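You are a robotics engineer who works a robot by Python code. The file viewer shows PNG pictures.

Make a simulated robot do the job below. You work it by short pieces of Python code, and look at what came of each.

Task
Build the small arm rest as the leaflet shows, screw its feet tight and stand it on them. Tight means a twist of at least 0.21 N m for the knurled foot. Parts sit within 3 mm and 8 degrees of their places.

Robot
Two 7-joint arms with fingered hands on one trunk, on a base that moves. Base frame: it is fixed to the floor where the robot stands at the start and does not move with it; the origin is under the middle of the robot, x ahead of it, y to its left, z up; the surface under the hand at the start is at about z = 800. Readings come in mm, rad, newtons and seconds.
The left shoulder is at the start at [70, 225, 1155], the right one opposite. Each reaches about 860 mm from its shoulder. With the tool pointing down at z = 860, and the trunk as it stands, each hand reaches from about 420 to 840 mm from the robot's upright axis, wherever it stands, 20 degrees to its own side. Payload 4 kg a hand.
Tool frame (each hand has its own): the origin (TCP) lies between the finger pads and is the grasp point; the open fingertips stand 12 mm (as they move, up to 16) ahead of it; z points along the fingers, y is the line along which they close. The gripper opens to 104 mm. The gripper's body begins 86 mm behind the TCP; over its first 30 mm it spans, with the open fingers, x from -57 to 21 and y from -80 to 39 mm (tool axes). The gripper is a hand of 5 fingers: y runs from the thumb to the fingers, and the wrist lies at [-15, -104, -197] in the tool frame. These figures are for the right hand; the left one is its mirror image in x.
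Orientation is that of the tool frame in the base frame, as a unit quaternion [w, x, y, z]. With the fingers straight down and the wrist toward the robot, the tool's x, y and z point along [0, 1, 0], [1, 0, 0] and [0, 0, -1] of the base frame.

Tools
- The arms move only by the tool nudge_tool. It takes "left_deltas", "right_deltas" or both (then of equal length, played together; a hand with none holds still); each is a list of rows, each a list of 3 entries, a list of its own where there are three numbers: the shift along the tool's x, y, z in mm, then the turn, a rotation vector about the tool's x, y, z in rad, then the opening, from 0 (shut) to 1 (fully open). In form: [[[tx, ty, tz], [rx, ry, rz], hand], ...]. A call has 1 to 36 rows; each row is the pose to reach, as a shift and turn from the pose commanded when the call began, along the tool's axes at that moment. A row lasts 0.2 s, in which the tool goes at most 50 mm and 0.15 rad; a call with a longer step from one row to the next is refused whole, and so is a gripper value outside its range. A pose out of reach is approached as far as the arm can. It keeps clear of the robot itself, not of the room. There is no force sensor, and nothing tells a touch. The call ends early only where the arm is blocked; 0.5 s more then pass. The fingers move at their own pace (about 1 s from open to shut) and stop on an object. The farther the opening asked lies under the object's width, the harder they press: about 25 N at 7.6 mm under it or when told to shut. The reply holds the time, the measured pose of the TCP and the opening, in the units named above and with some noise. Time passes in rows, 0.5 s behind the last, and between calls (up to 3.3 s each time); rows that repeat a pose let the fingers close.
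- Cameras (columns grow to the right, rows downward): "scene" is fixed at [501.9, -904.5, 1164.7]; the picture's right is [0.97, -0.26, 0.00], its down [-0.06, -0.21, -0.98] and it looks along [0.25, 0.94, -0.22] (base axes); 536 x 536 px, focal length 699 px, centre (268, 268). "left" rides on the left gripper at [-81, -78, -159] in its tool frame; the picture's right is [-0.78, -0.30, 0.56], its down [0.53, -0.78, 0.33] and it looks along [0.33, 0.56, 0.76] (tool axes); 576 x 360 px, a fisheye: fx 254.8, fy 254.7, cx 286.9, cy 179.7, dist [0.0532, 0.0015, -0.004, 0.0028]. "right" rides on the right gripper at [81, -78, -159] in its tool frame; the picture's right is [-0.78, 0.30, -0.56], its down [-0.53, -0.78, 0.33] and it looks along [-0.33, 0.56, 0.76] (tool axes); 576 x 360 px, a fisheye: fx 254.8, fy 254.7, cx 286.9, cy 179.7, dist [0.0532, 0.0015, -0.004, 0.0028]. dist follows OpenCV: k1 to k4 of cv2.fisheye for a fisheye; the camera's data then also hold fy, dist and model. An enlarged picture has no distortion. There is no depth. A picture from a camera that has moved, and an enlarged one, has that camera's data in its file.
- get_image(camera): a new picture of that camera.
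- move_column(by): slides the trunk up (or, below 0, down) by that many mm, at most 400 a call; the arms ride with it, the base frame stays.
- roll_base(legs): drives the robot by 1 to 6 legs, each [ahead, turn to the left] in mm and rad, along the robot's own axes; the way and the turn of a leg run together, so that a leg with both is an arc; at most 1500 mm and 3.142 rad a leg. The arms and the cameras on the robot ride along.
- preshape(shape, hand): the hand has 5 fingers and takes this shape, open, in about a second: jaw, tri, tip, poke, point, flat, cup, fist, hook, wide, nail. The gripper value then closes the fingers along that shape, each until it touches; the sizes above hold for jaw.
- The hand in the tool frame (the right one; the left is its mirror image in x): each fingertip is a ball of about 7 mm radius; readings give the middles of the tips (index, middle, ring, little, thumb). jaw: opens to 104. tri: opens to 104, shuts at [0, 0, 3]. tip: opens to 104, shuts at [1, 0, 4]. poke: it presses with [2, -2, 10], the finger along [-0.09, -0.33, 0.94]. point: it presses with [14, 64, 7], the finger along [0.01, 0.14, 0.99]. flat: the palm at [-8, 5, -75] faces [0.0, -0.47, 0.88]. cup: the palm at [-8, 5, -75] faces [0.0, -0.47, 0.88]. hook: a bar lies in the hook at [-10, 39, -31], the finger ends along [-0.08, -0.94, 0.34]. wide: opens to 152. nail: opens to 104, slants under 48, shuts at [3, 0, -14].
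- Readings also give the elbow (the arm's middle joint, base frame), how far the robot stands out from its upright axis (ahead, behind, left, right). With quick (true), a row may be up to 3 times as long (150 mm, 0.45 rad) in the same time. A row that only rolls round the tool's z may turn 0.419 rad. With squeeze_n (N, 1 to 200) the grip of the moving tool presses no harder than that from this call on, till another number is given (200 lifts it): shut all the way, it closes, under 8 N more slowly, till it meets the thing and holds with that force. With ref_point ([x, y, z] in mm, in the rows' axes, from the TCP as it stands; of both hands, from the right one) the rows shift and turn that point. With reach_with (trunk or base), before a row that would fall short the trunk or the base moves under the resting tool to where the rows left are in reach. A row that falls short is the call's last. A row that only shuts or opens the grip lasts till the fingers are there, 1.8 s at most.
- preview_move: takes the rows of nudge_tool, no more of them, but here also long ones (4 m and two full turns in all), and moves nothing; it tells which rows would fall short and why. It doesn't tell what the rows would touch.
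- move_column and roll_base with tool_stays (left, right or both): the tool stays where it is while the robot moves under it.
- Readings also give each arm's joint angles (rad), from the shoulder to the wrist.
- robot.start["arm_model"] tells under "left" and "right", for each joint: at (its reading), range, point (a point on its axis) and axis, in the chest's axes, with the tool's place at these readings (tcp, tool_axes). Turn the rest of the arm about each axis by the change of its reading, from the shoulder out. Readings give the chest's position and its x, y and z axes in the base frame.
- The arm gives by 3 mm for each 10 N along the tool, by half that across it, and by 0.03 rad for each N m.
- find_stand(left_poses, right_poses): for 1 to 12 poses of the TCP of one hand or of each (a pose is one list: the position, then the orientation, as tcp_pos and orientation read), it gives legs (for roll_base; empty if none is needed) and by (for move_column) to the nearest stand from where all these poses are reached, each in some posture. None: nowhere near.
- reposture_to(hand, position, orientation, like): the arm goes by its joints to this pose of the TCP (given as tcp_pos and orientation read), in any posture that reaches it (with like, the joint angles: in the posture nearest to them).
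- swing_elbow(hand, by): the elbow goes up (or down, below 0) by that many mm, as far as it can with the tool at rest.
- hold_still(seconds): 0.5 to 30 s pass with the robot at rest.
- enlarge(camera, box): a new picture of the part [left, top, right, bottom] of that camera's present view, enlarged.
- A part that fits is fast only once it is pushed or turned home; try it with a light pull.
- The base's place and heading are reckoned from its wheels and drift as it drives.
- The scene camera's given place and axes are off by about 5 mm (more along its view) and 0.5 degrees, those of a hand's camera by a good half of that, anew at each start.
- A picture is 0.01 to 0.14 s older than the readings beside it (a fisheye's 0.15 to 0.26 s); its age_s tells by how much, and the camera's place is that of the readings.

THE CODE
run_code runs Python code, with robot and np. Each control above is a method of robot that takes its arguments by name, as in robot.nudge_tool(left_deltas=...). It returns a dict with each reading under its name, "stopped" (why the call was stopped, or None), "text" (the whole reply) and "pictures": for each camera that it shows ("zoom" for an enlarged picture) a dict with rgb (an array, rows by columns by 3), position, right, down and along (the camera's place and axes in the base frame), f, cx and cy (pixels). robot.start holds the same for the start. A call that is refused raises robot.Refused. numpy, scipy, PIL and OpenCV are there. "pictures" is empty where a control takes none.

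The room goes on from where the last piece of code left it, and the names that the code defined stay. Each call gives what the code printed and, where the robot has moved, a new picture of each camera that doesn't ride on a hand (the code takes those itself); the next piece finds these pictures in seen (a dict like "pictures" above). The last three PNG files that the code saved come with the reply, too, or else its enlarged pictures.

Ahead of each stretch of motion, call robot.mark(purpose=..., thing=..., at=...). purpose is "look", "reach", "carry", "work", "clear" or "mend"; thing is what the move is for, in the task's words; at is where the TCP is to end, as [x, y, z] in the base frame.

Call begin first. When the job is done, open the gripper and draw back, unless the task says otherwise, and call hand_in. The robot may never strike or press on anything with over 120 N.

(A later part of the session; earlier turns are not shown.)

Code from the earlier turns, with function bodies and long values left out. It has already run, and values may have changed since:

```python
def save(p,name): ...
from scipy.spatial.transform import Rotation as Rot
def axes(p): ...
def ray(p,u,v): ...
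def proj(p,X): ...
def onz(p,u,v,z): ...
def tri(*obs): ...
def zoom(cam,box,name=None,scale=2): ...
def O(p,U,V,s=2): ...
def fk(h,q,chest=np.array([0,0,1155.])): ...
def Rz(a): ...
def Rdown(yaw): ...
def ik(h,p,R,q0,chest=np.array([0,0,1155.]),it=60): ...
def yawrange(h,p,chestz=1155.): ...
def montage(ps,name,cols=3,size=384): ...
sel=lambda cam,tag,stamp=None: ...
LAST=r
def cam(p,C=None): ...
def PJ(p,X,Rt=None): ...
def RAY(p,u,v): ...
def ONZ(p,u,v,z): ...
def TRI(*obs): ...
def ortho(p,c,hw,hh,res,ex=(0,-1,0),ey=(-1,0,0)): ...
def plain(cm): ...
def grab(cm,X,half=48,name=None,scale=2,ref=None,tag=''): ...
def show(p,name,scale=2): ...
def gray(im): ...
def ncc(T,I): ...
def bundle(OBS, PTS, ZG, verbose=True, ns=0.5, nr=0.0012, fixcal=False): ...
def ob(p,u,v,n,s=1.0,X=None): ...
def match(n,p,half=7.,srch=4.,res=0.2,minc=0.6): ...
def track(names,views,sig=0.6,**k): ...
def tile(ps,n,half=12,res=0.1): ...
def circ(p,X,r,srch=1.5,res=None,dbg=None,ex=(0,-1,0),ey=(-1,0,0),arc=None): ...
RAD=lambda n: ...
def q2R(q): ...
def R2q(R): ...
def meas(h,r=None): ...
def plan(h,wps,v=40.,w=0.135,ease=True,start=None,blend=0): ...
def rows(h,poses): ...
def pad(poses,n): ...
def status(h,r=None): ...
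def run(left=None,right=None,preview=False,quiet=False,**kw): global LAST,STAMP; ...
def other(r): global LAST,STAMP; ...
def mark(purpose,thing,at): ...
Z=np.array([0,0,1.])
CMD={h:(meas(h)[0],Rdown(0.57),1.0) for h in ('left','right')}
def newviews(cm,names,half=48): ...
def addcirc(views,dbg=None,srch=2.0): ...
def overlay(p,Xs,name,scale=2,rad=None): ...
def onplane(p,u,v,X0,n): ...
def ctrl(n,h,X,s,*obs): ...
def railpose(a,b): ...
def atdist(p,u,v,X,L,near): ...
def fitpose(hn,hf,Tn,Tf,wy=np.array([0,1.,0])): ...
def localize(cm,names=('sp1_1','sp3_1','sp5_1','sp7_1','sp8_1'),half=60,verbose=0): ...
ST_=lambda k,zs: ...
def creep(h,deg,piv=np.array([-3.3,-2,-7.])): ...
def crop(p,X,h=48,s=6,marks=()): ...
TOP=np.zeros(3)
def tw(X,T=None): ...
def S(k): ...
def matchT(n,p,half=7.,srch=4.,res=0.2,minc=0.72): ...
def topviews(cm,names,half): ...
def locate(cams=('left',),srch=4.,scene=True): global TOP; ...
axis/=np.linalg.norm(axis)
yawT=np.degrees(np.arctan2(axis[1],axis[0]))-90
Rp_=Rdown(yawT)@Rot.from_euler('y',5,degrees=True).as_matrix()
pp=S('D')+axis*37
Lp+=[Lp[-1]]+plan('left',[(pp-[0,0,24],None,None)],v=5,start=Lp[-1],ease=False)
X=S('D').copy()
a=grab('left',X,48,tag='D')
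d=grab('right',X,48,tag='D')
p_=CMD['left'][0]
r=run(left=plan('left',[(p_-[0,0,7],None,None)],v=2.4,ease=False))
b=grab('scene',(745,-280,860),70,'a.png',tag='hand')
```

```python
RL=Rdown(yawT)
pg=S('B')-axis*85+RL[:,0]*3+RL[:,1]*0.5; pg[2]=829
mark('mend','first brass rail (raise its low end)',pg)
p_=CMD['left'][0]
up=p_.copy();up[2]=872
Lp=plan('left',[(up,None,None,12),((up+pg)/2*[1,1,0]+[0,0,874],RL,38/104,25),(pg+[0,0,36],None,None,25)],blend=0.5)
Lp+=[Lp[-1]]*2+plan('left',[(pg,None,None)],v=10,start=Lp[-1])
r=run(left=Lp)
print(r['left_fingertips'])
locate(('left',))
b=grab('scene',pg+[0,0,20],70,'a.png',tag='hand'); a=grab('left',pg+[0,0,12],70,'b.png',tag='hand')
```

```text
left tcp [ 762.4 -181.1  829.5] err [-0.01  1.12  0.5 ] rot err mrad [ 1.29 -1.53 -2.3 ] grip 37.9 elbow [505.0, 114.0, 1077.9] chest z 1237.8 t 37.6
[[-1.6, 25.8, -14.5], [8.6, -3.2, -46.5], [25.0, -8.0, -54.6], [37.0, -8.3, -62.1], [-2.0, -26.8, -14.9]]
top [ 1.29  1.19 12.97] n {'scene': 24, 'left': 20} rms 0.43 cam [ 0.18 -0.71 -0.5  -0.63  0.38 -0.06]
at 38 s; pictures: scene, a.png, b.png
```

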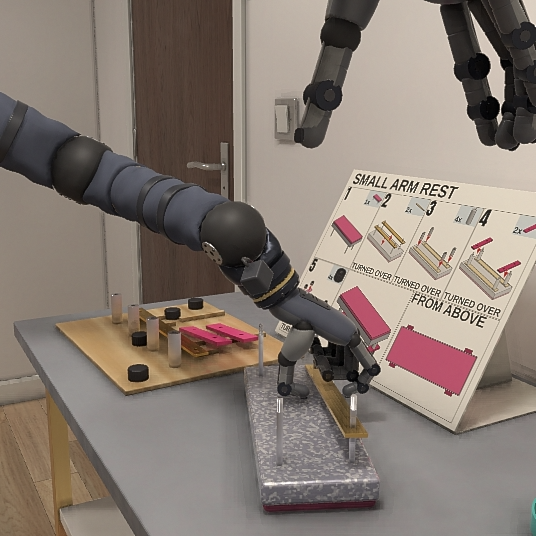

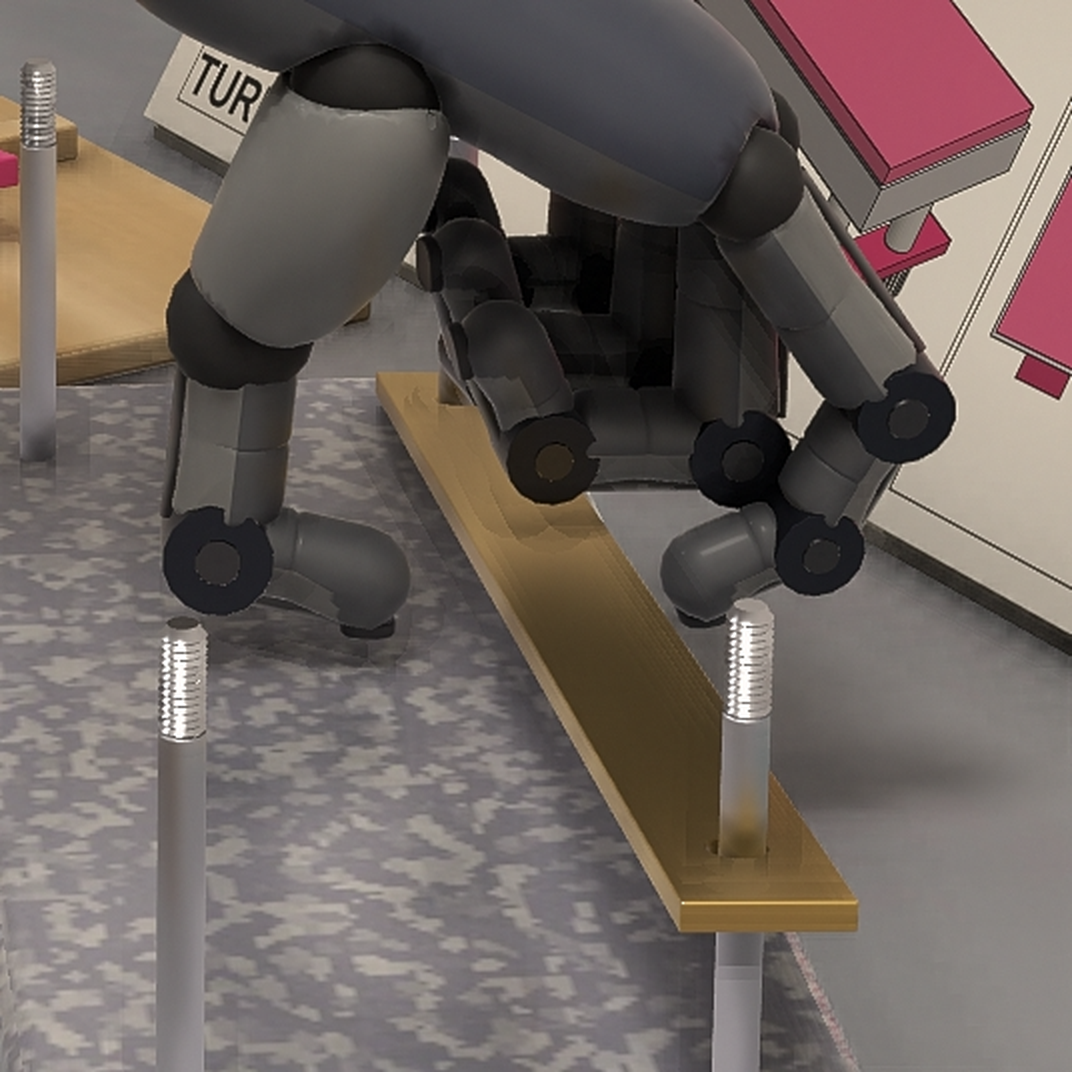

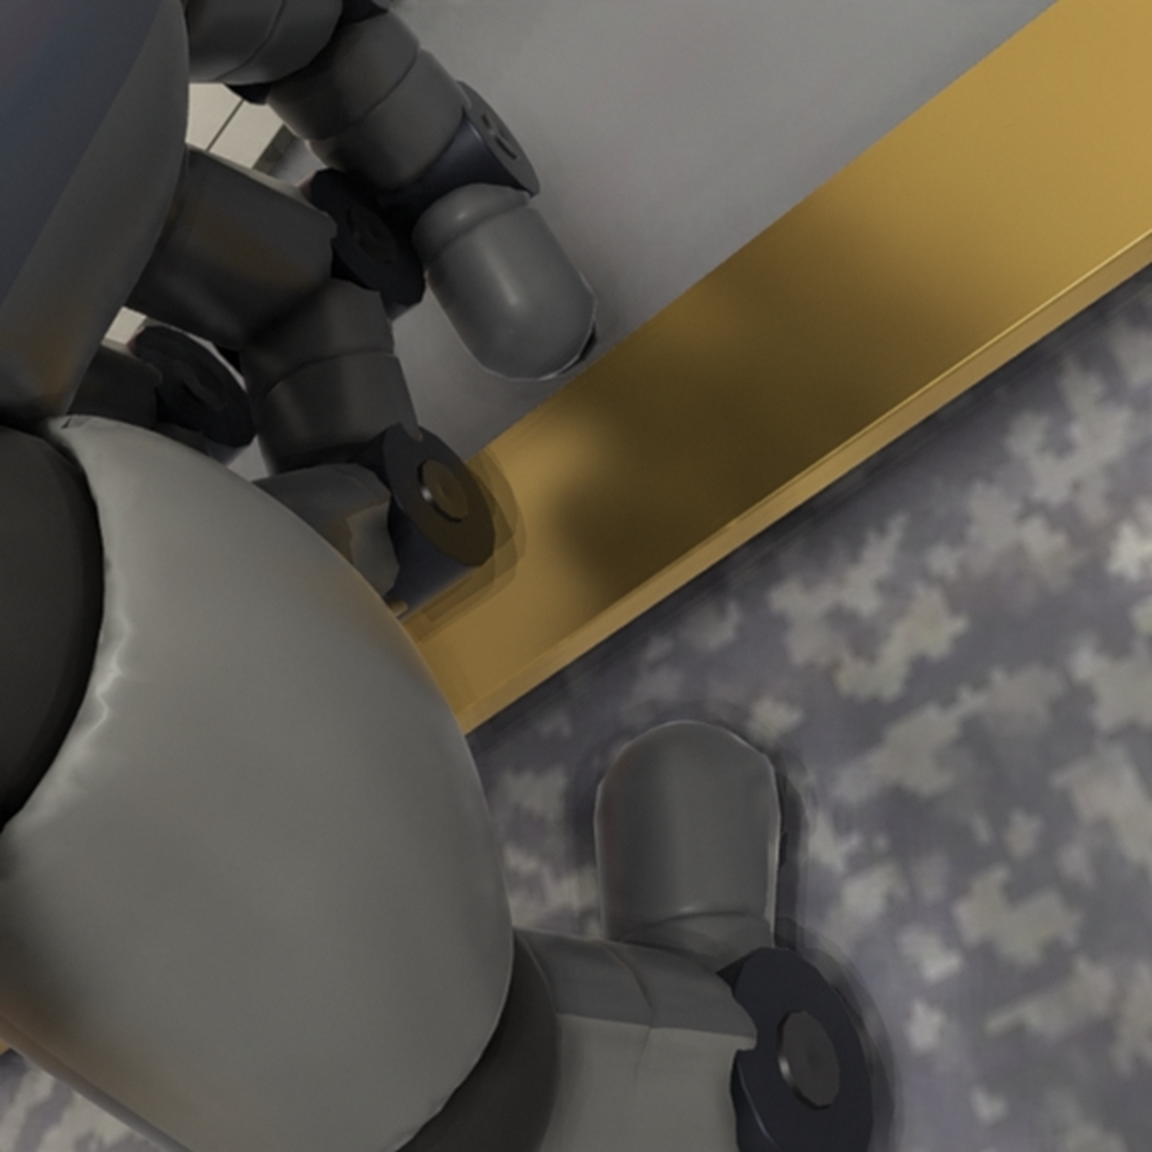

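```python
p_,R_,_=CMD['left']
Lp=[(p_-[0,0,1],R_,38/104),(p_-[0,0,1],R_,0.0)]
Lp+=plan('left',[(p_+[0,0,10],None,None)],v=4,start=Lp[-1],ease=False)
r=run(left=Lp,squeeze_n=10)
print(r['left_fingertips'])
b=grab('scene',(735,-220,850),100,'a.png',tag='hand')
```

```text
left tcp [ 761.2 -181.5  839.4] err [-1.21  0.72  0.4 ] rot err mrad [ 2.82 -0.23 -2.3 ] grip 3.1 elbow [503.6, 111.4, 1081.2] chest z 1237.8 t 40.3
[[-5.2, 5.9, -15.6], [8.7, -2.9, -57.3], [25.2, -5.8, -65.4], [35.8, -6.3, -69.4], [-2.9, -9.8, -16.1]]
at 40 s; pictures: scene, a.png
```

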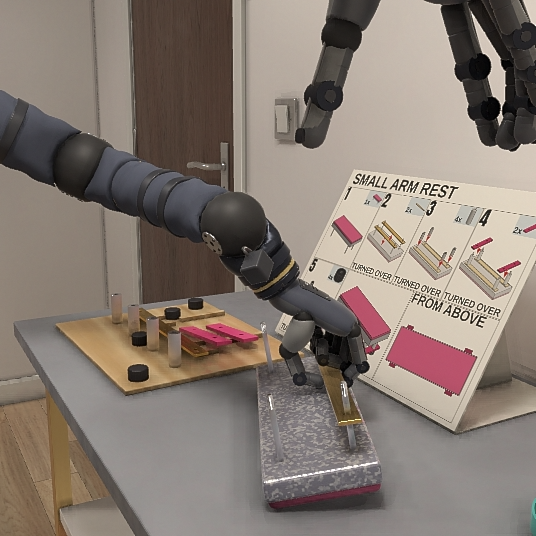

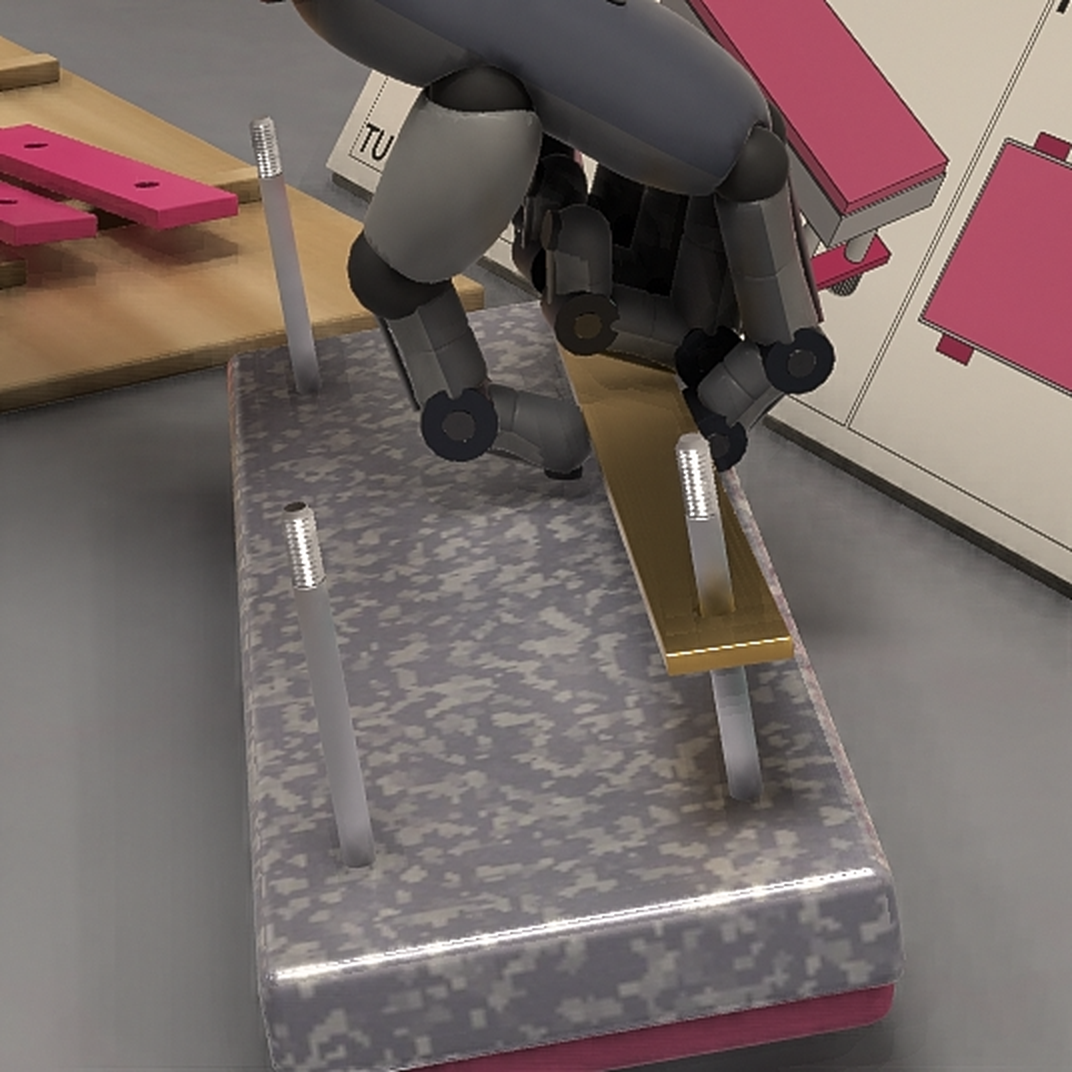

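```python
p_,R_,_=CMD['left']
Lp=plan('left',[(p_-[0,0,16],None,None)],v=4,ease=False)
r=run(left=Lp+[Lp[-1]]*2,squeeze_n=25)
print(r['left_fingertips'])
b=grab('scene',(735,-220,850),100,'a.png',tag='hand')
a=grab('left',pg+[0,0,12],70,'b.png',tag='hand')
```

```text
left tcp [ 764.  -182.5  825.4] err [ 1.59 -0.28  2.4 ] rot err mrad [ 0.   0.  -2.3] grip 0.0 elbow [501.3, 110.3, 1072.1] chest z 1236.5 t 41.7
[[-3.4, 3.9, -14.0], [7.9, -3.5, -59.4], [25.1, -5.8, -64.8], [35.8, -6.3, -69.4], [-2.5, -5.8, -14.9]]
at 42 s; pictures: scene, a.png, b.png
```

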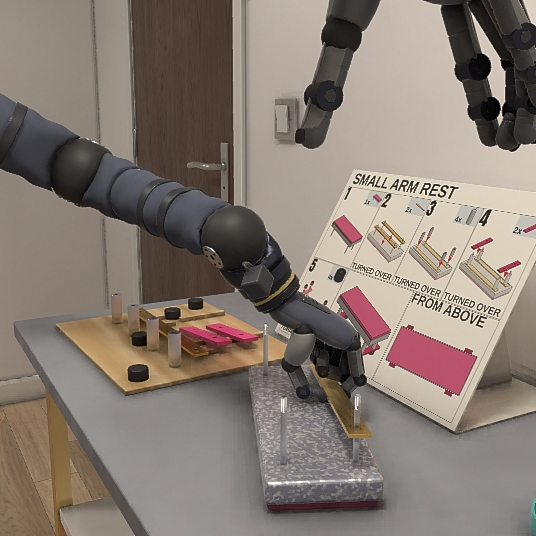

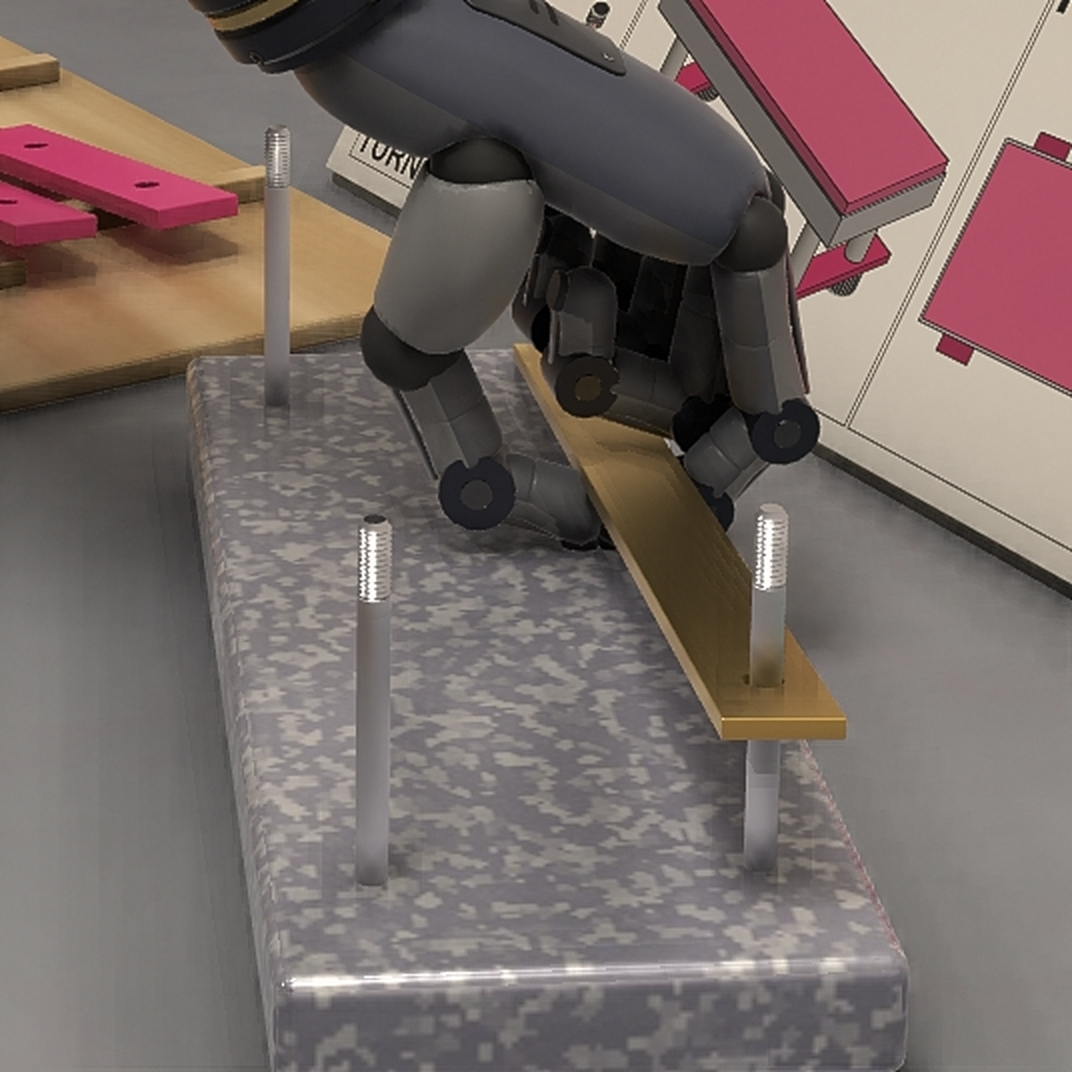

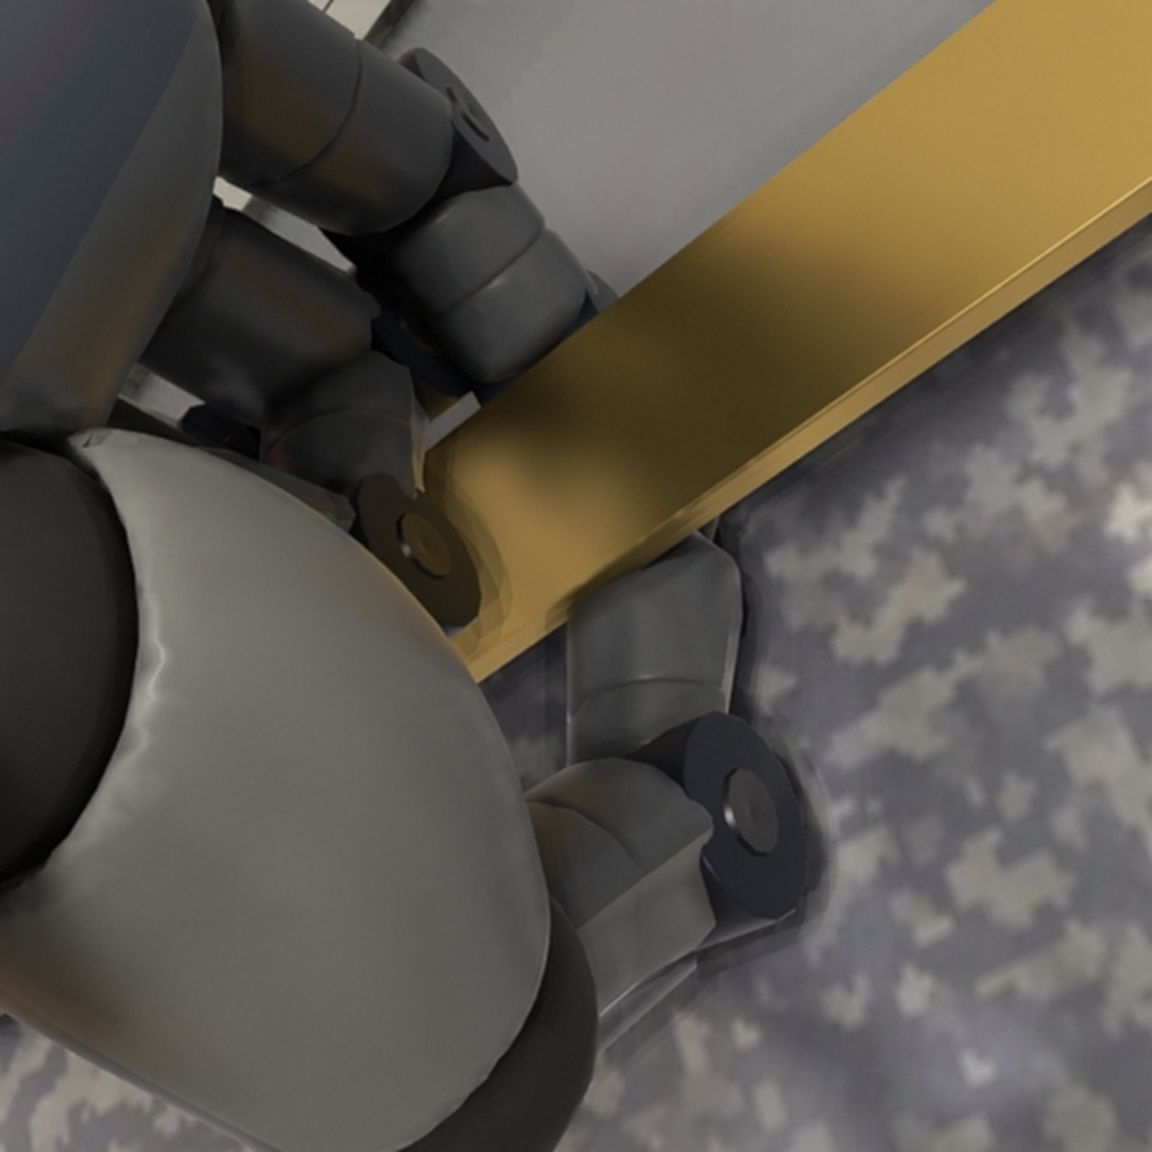

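```python
locate(('left',),srch=8)
def topframe():
    ax=(S('A')+S('B')-S('C')-S('D'));ax/=np.linalg.norm(ax); return ax,np.array([ax[1],-ax[0],0]),np.degrees(np.arctan2(ax[1],ax[0]))-90
axis,acr,yawT=topframe(); print(yawT,S('B'),S('D'))
b=grab('scene',(750,-220,850),70,'a.png',tag='hand')
def Rx(a): return Rot.from_euler('x',a,degrees=True).as_matrix()
def Ry(a): return Rot.from_euler('y',a,degrees=True).as_matrix()
RLb=Rdown(yawT-80)@Rx(-8); print(RLb[:,2])
pLb=S('B')-RLb@[-2.5,-4,-6]
p_=CMD['left'][0]
Lp=[(p_+[0,0,3],CMD['left'][1],20/104),(p_+[0,0,4],CMD['left'][1],38/104)]
Lp+=plan('left',[(p_+[0,0,50],None,None,20),(p_+[0,10,100],Rdown(yawT-15),None),(pLb+22*Z,RLb,0.0)],start=Lp[-1],blend=1)
run(left=Lp+plan('left',[(pLb-5*Z,None,None)],start=Lp[-1]),preview=True)
RRg=Rdown(yawT)@Ry(7); print(RRg[:,2])
pRg=S('B')-axis*95; pRg[2]=839.2+95*0.129-2-2+3.5
Rp=plan('right',[((pRg[0]-10,pRg[1]-90,1010),RRg,50/104),(pRg+75*Z,None,42/104),(pRg,None,None,15)],blend=1)
run(right=Rp,preview=True)
```

```text
top [6.21 0.89 3.78] n {'scene': 25, 'left': 15} rms 0.55 cam [ 1.24  0.   -0.08 -0.24 -0.49  0.56]
-9.907409788908765 [ 781.3  -102.    900.47] [ 741.9  -327.75  900.47]
[ 0.   -0.14 -0.99]
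17 rows: every row is in reach
left fingertips at the last pose, as now bent (base frame): [[779.0, -109.0, 905.0], [791.0, -95.0, 949.0], [808.0, -93.0, 955.0], [819.0, -91.0, 959.0], [780.0, -99.0, 905.0]]
[ 0.02  0.12 -0.99]
17 rows: right hand would fall short: row 14, 15, 16, 17 (row 14: the arm would meet the other arm; short by 5.0 mm and 0.0 rad; the last pose is in reach with the trunk moved by -50.0 mm; with reach_with the robot looks for a place from which the rows are in reach)
right fingertips at the last pose, as now bent (base frame): [[823.0, -199.0, 849.0], [821.0, -216.0, 846.0], [818.0, -233.0, 848.0], [813.0, -249.0, 865.0], [707.0, -185.0, 849.0]]
at 42 s; pictures: scene, a.png
```

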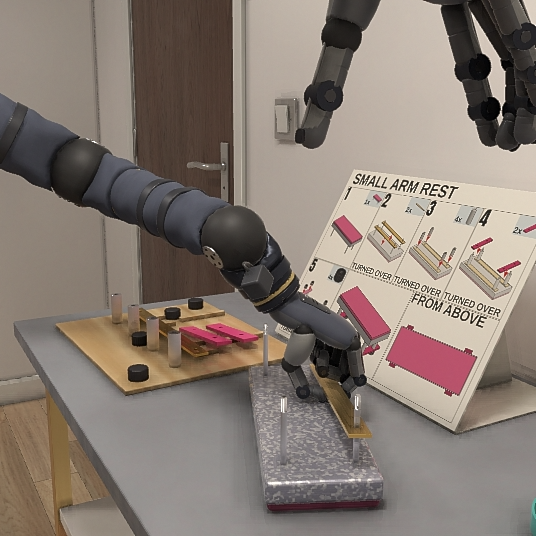

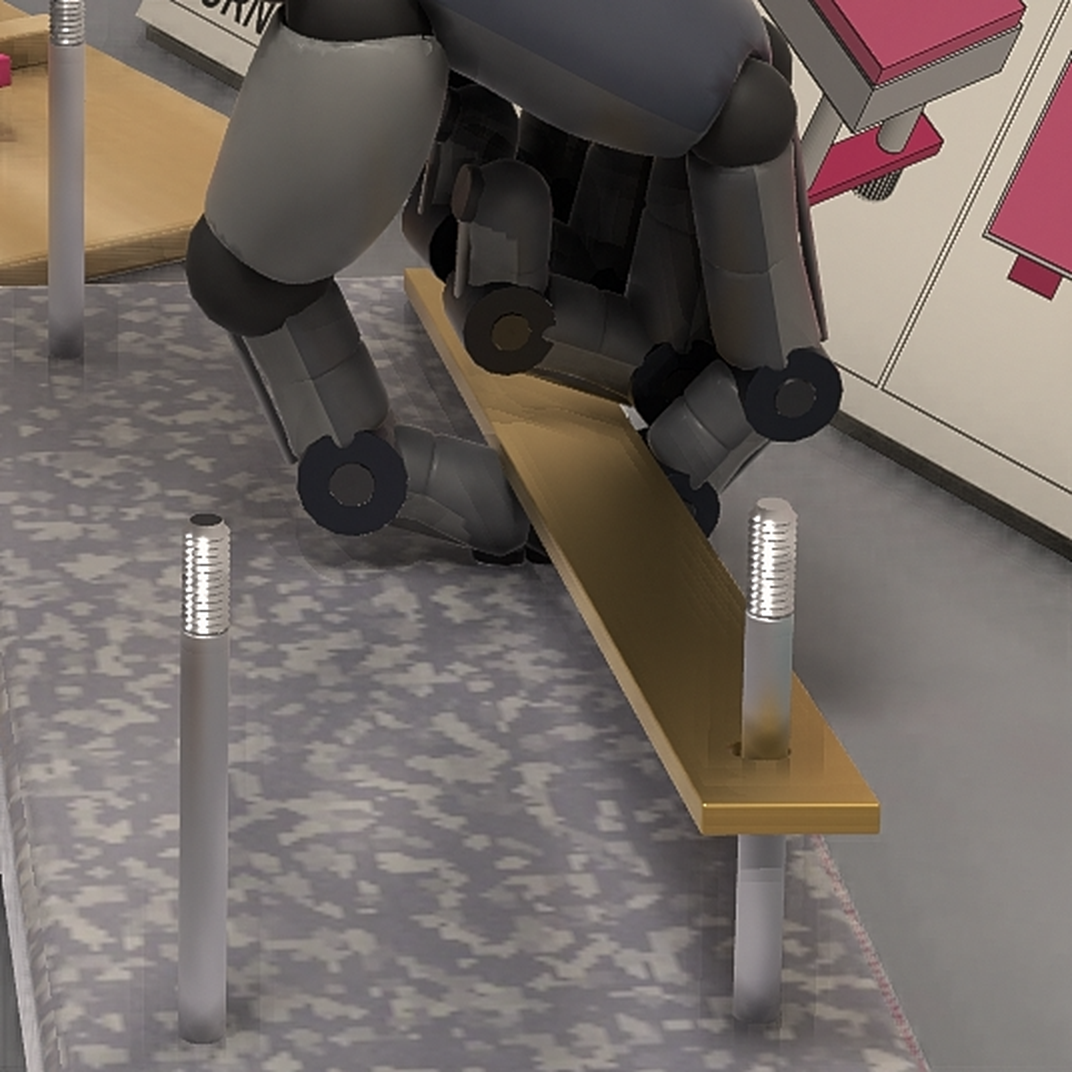

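```python
Rj=Rdown(yawT)@Ry(-4); print(Rj[:,2])
pj=S('B')-axis*63+Rj[:,0]*2.5+Rj[:,1]*1.0; pj[2]=824.5
mark('mend','first brass rail (raise its low end)',pj)
p_,R_,_=CMD['left']
Lp=[(p_+[0,0,3],R_,18/104),(p_+[0,0,5],R_,34/104)]
Lp+=plan('left',[(pj+5*Z,Rj,None,12),(pj,None,None,4)],start=Lp[-1],ease=False)
Lp+=[Lp[-1],(pj,Rj,0.0),(pj,Rj,0.0),(pj,Rj,0.0)]
r=run(left=Lp,squeeze_n=25)
print(r['left_fingertips'])
b=grab('scene',(750,-220,850),70,'a.png',tag='hand')
```

```text
[-0.01 -0.07 -1.  ]
left tcp [ 771.4 -161.7  824.6] err [-0.47  0.08  0.1 ] rot err mrad [-1.19 -0.17  2.89] grip 0.4 elbow [498.8, 135.0, 1071.0] chest z 1236.5 t 46.2
[[-4.8, 5.4, -15.9], [8.1, -2.0, -58.1], [25.1, -5.8, -64.8], [37.7, -4.9, -70.8], [-2.2, -6.0, -17.2]]
at 46 s; pictures: scene, a.png
```

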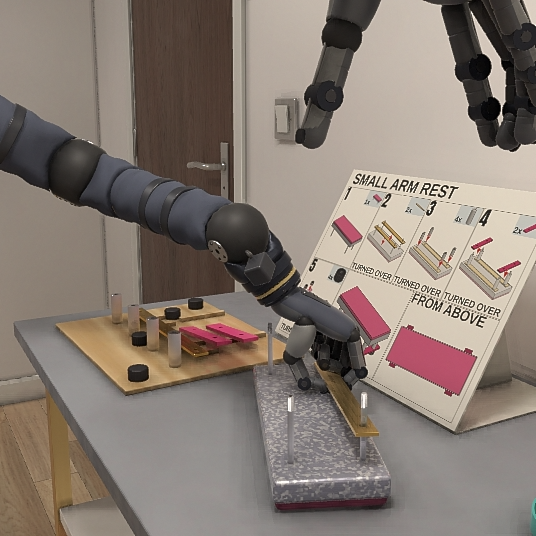

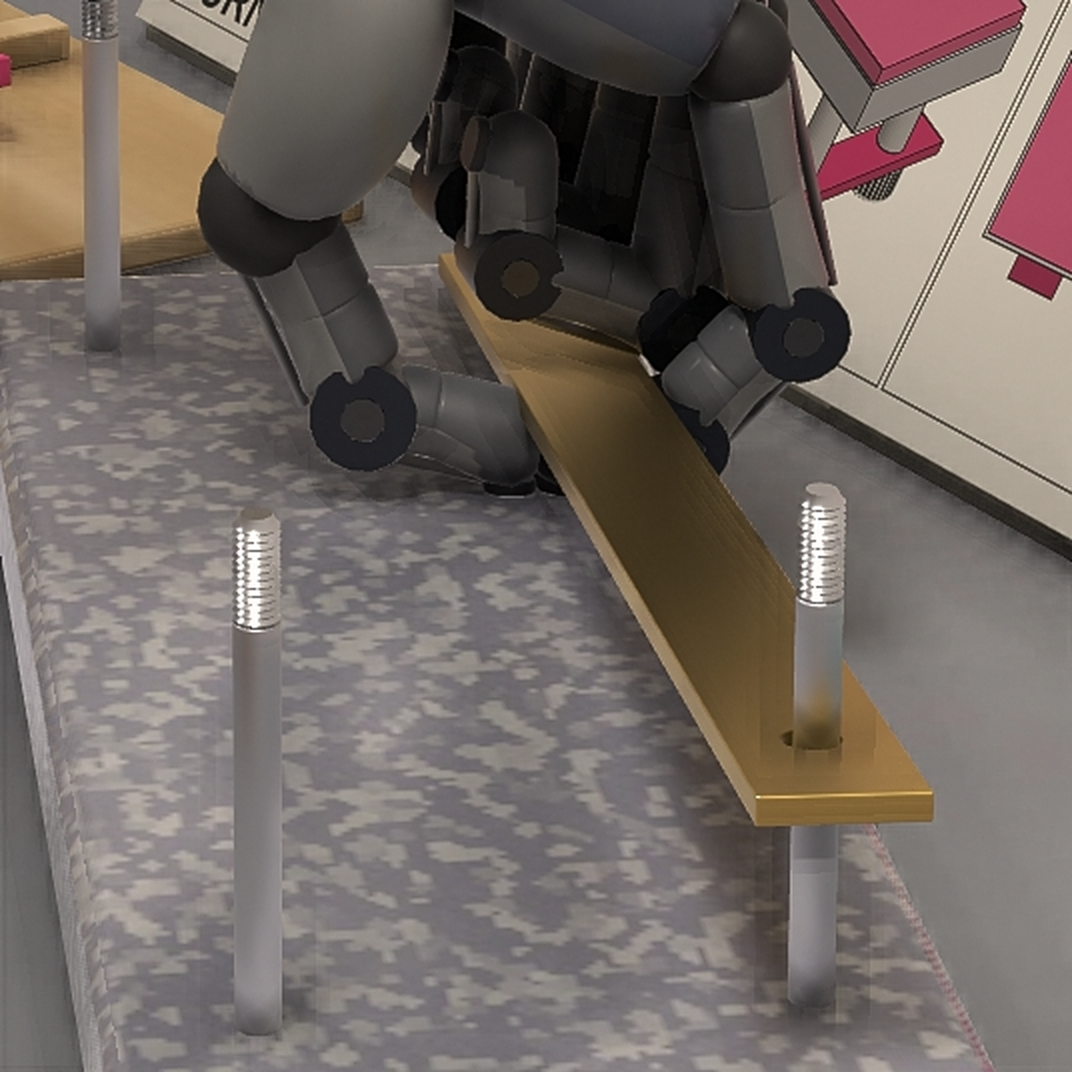

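```python
TOP=TOP+[6,1,0.005]
locate(('left','right'),srch=8)
axis,acr,yawT=topframe()
X=S('D').copy();X[2]=867
a=grab('left',X,48,tag='D');d=grab('right',X,48,tag='D');b=grab('scene',X,45,tag='D')
montage([crop(a,X,48,6)[0],crop(d,X,48,6)[0],crop(b,X,48,6)[0],grab('scene',S('B')-[0,0,55],45)],'a.png',2,576)
grab('scene',(735,-260,840),110,'b.png');
```

```text
top [13.56  2.38  8.48] n {'scene': 27, 'left': 12, 'right': 59} rms 0.75 cam [ 0.25  0.88 -1.73 -1.17  1.19  0.82  0.83  1.13 -0.59  0.4  -1.08 -0.6 ]
at 46 s; pictures: a.png, b.png
```

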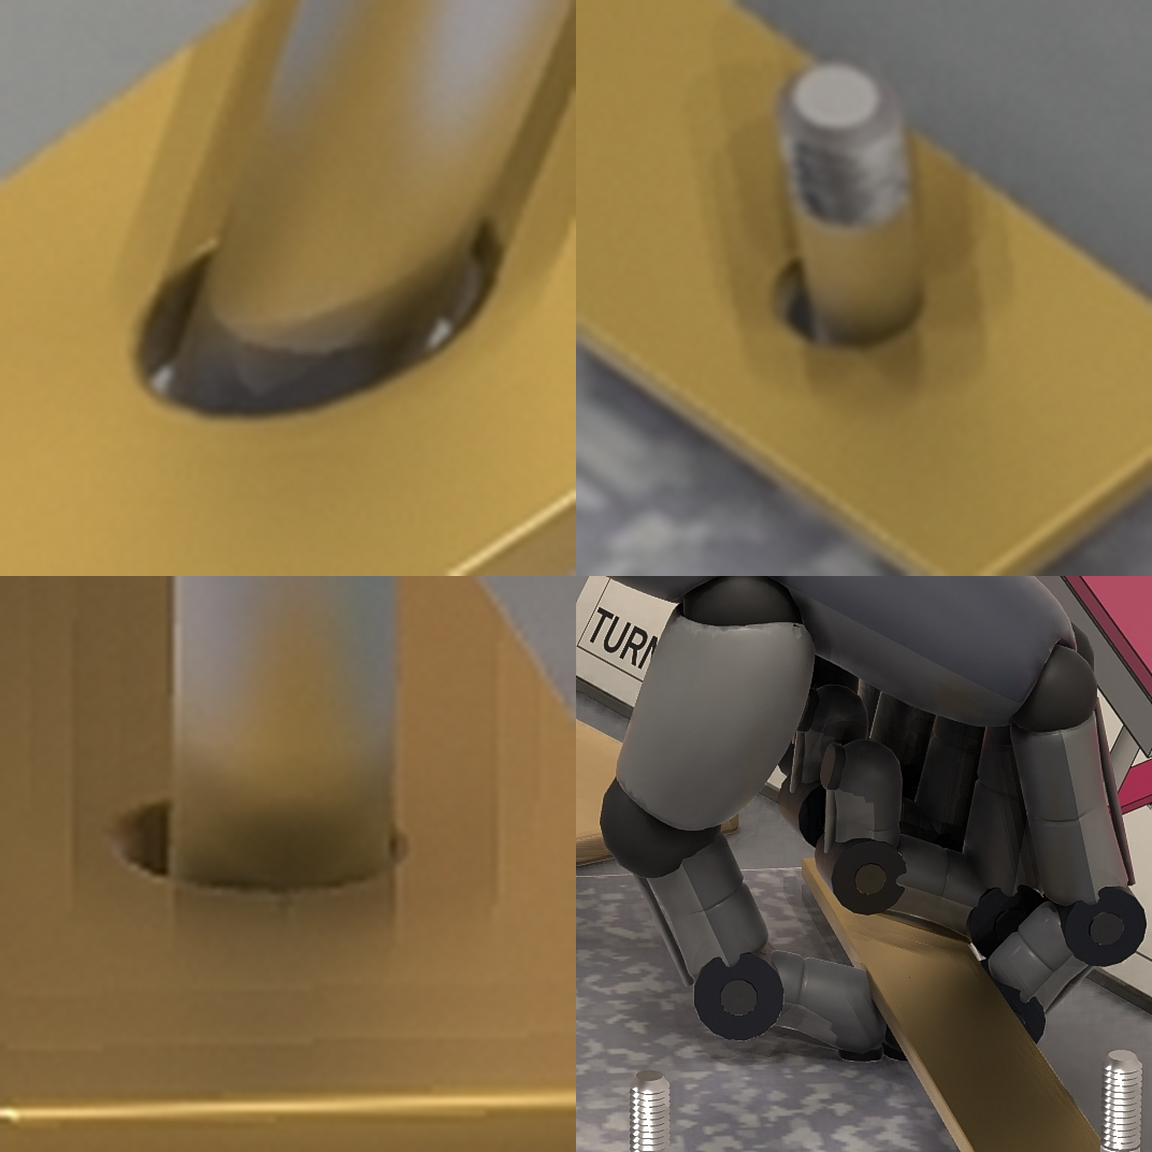

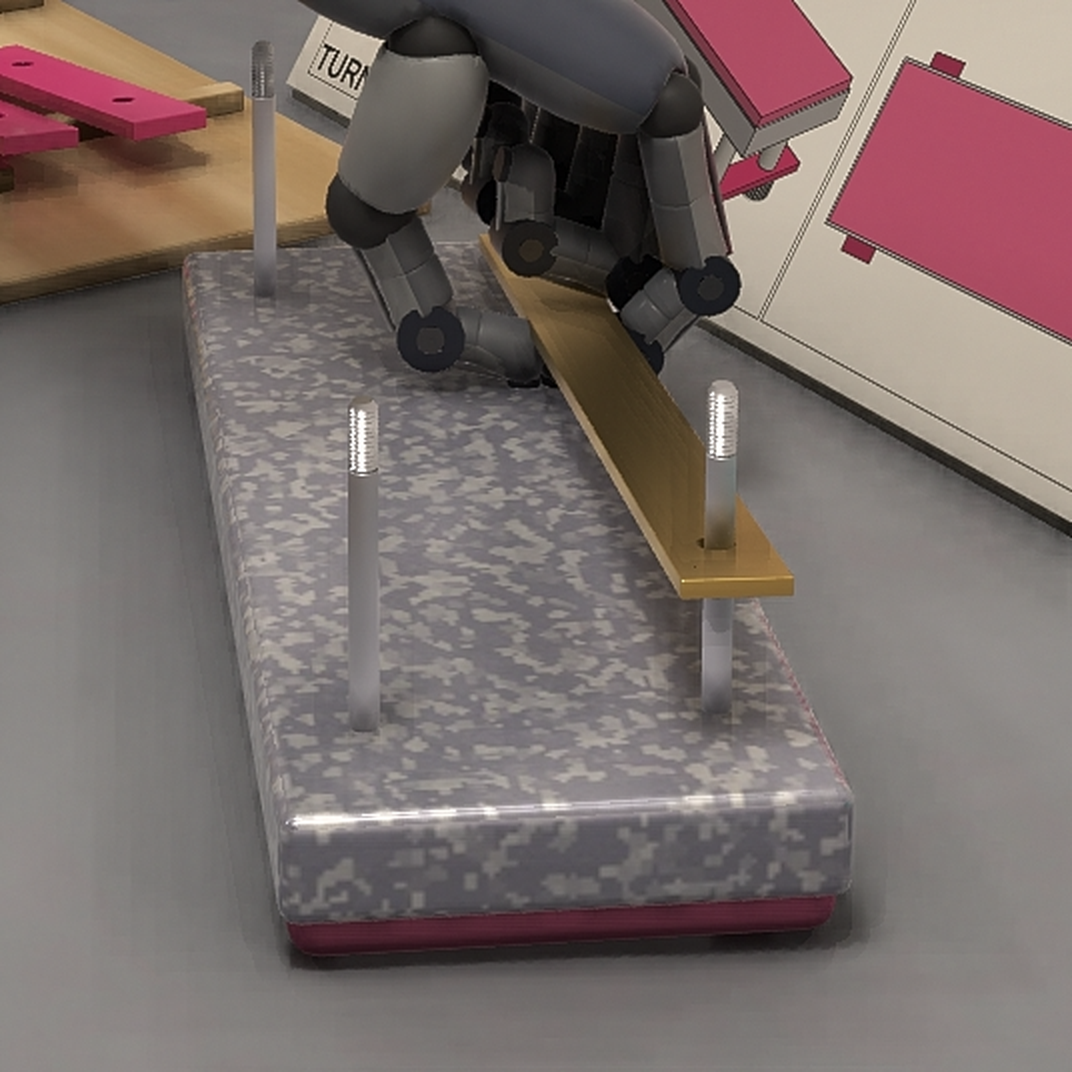

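```python
stub=S('D')-axis*14; stub[2]=869.5
RRp=Rdown(yawT+80)
mark('mend','first brass rail (press its high tip)',stub-RRp@[14,64,7])
r=other(robot.preshape(shape='point',hand='right')); print(r['right_fingertips'],r['right_grip_width'])
tipR=np.array(r['right_fingertips'][0])+[0,0,7]
pR=stub-RRp@tipR
Rp=plan('right',[(pR+[-8,-40,110],Rdown(yawT+62),None),(pR+14*Z,RRp,None,30)],blend=1)
run(right=Rp+plan('right',[(pR-30*Z,None,None)],start=Rp[-1]),preview=True)
```

```text
[[14.1, 62.8, 1.4], [-10.1, -8.3, -54.4], [-25.3, -9.8, -60.4], [-37.6, -9.9, -61.1], [17.5, 34.2, -25.7]] 0.0
14 rows: every row is in reach
right fingertips at the last pose, as now bent (base frame): [[748.0, -339.0, 847.0], [747.0, -413.0, 903.0], [760.0, -421.0, 908.0], [772.0, -426.0, 910.0], [734.0, -365.0, 875.0]]
at 48 s; pictures: scene
```

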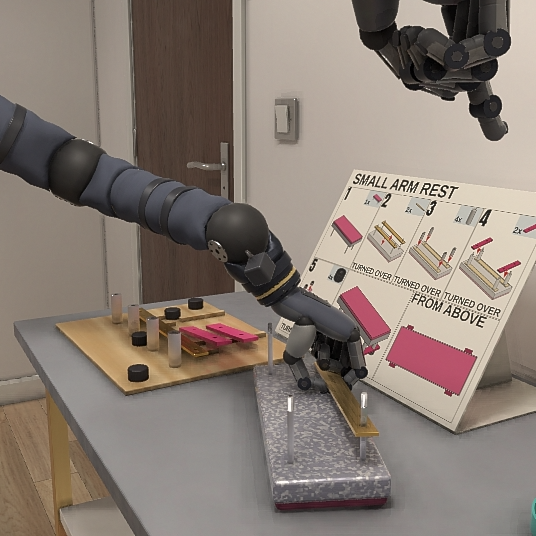

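```python
r=run(right=Rp)
print(r['right_fingertips'])
tp2,tR2=meas('right'); print(tp2+tR2@r['right_fingertips'][0]-stub)
a=grab('left',stub+5*Z,60,tag='D');d=grab('right',stub+5*Z,60,tag='D');b=grab('scene',stub+10*Z,60,tag='D')
montage([a,d,b],'a.png',2,576)
```

```text
right tcp [ 739.7 -403.8  892.3] err [0.07 0.08 0.4 ] rot err mrad [-4.62 -3.26 -3.  ] grip 0.0 elbow [416.8, -585.0, 1065.6] chest z 1236.5 t 51.3
[[12.7, 59.9, 2.3], [-10.3, -6.5, -57.0], [-25.0, -9.5, -63.4], [-37.3, -10.5, -67.2], [17.9, 30.1, -26.7]]
[ 0.6  -3.16 20.25]
at 51 s; pictures: scene, a.png
```

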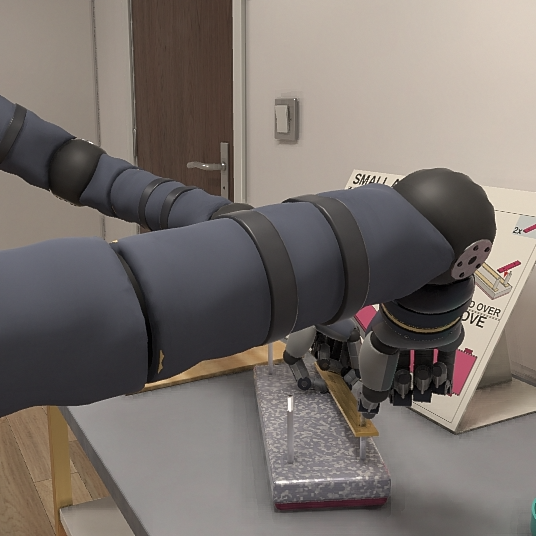

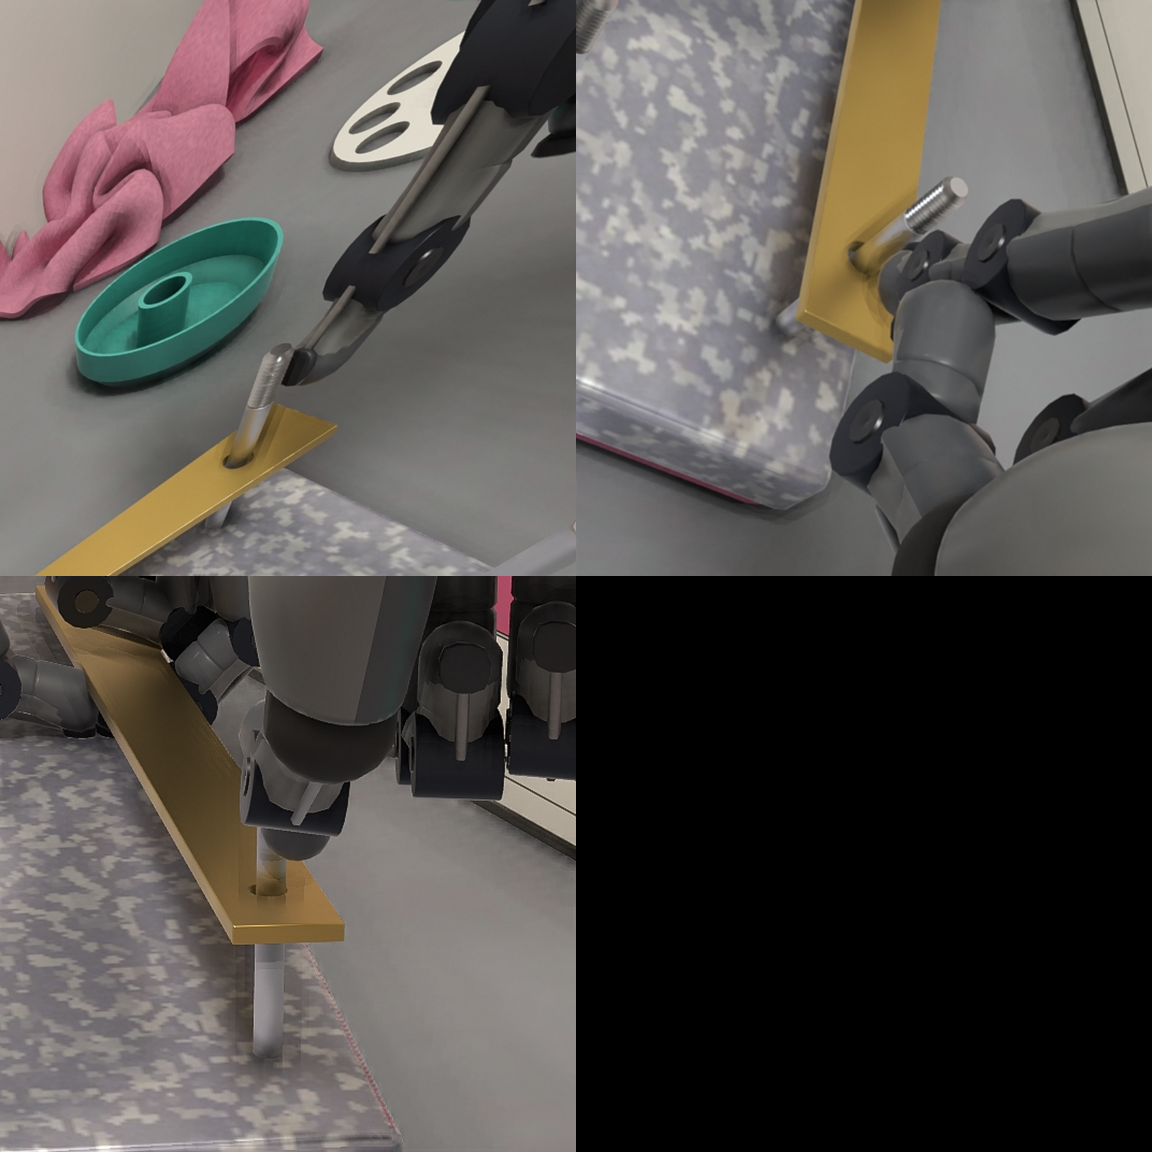

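```python
k=536/576
Xb,e=TRI((a,311,362),(b,297*k,252*k)); print(Xb-stub,e,(Xb-S('D'))@axis,(Xb-S('D'))@acr)
corr=(stub+axis*0.5-Xb)*[1,1,0]; print(corr)
p_=CMD['right'][0]
Rp=plan('right',[(p_+corr-6*Z,None,None,5),(p_+corr-28*Z,None,None,4)],ease=False)
r=run(right=Rp); status('left')
b=grab('scene',(750,-240,850),80,'a.png',tag='hand')
```

```text
[ 0.23 -2.12 18.93] [0.2 0.2] -16.050908112826935 0.5775673519561229
[-0.14  2.61 -0.  ]
right tcp [ 740.5 -400.8  869. ] err [1.01 0.47 5.1 ] rot err mrad [12.77 -8.3  -6.94] grip 95.9 elbow [415.2, -583.9, 1060.3] chest z 1234.7 t 53.1
left tcp [ 770.2 -160.9  823.7] err [-1.67  0.88 -0.8 ] rot err mrad [ 2.1   5.12 -0.14] grip 0.1 elbow [494.5, 136.1, 1073.4] chest z 1234.7 t 53.1
at 53 s; pictures: scene, a.png
```

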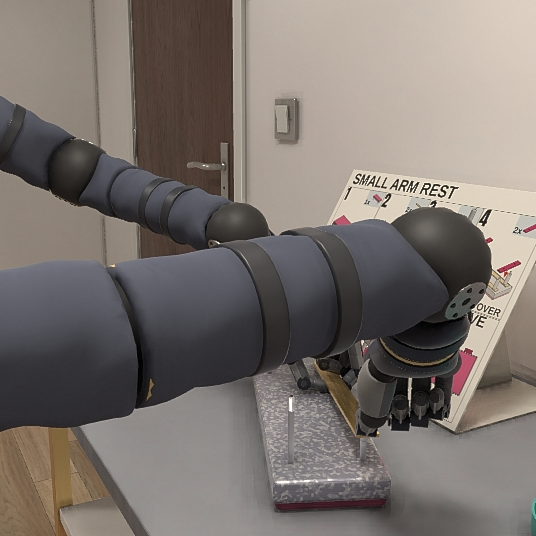

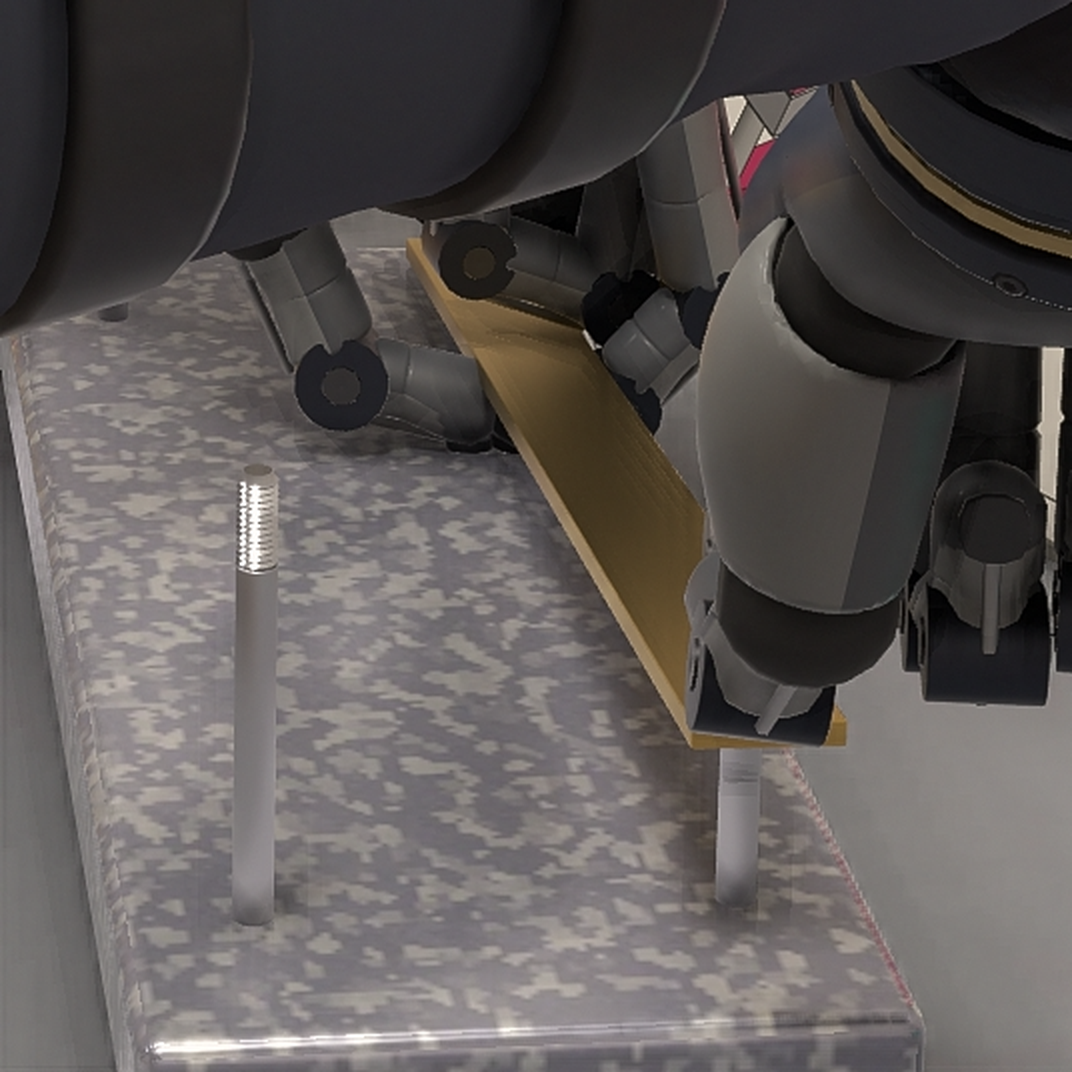

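```python
print(LAST['right_fingertips'],LAST['left_fingertips'])
a=grab('left',stub+5*Z,60,tag='D');d=grab('right',stub+5*Z,60,tag='D')
e=grab('right',S('B')-[0,0,60],48,tag='B')
montage([a,d,e,plain('right')['rgb'][:,108:468]],'a.png',2,576)
```

```text
[[13.4, 63.2, -2.9], [-10.3, -6.5, -57.0], [-25.0, -9.5, -63.4], [-37.3, -10.5, -67.2], [17.9, 30.1, -26.7]] [[-4.8, 5.4, -15.9], [8.1, -2.0, -58.1], [25.3, -4.5, -65.7], [37.7, -4.9, -70.8], [-2.2, -6.0, -17.2]]
at 53 s; pictures: a.png
```

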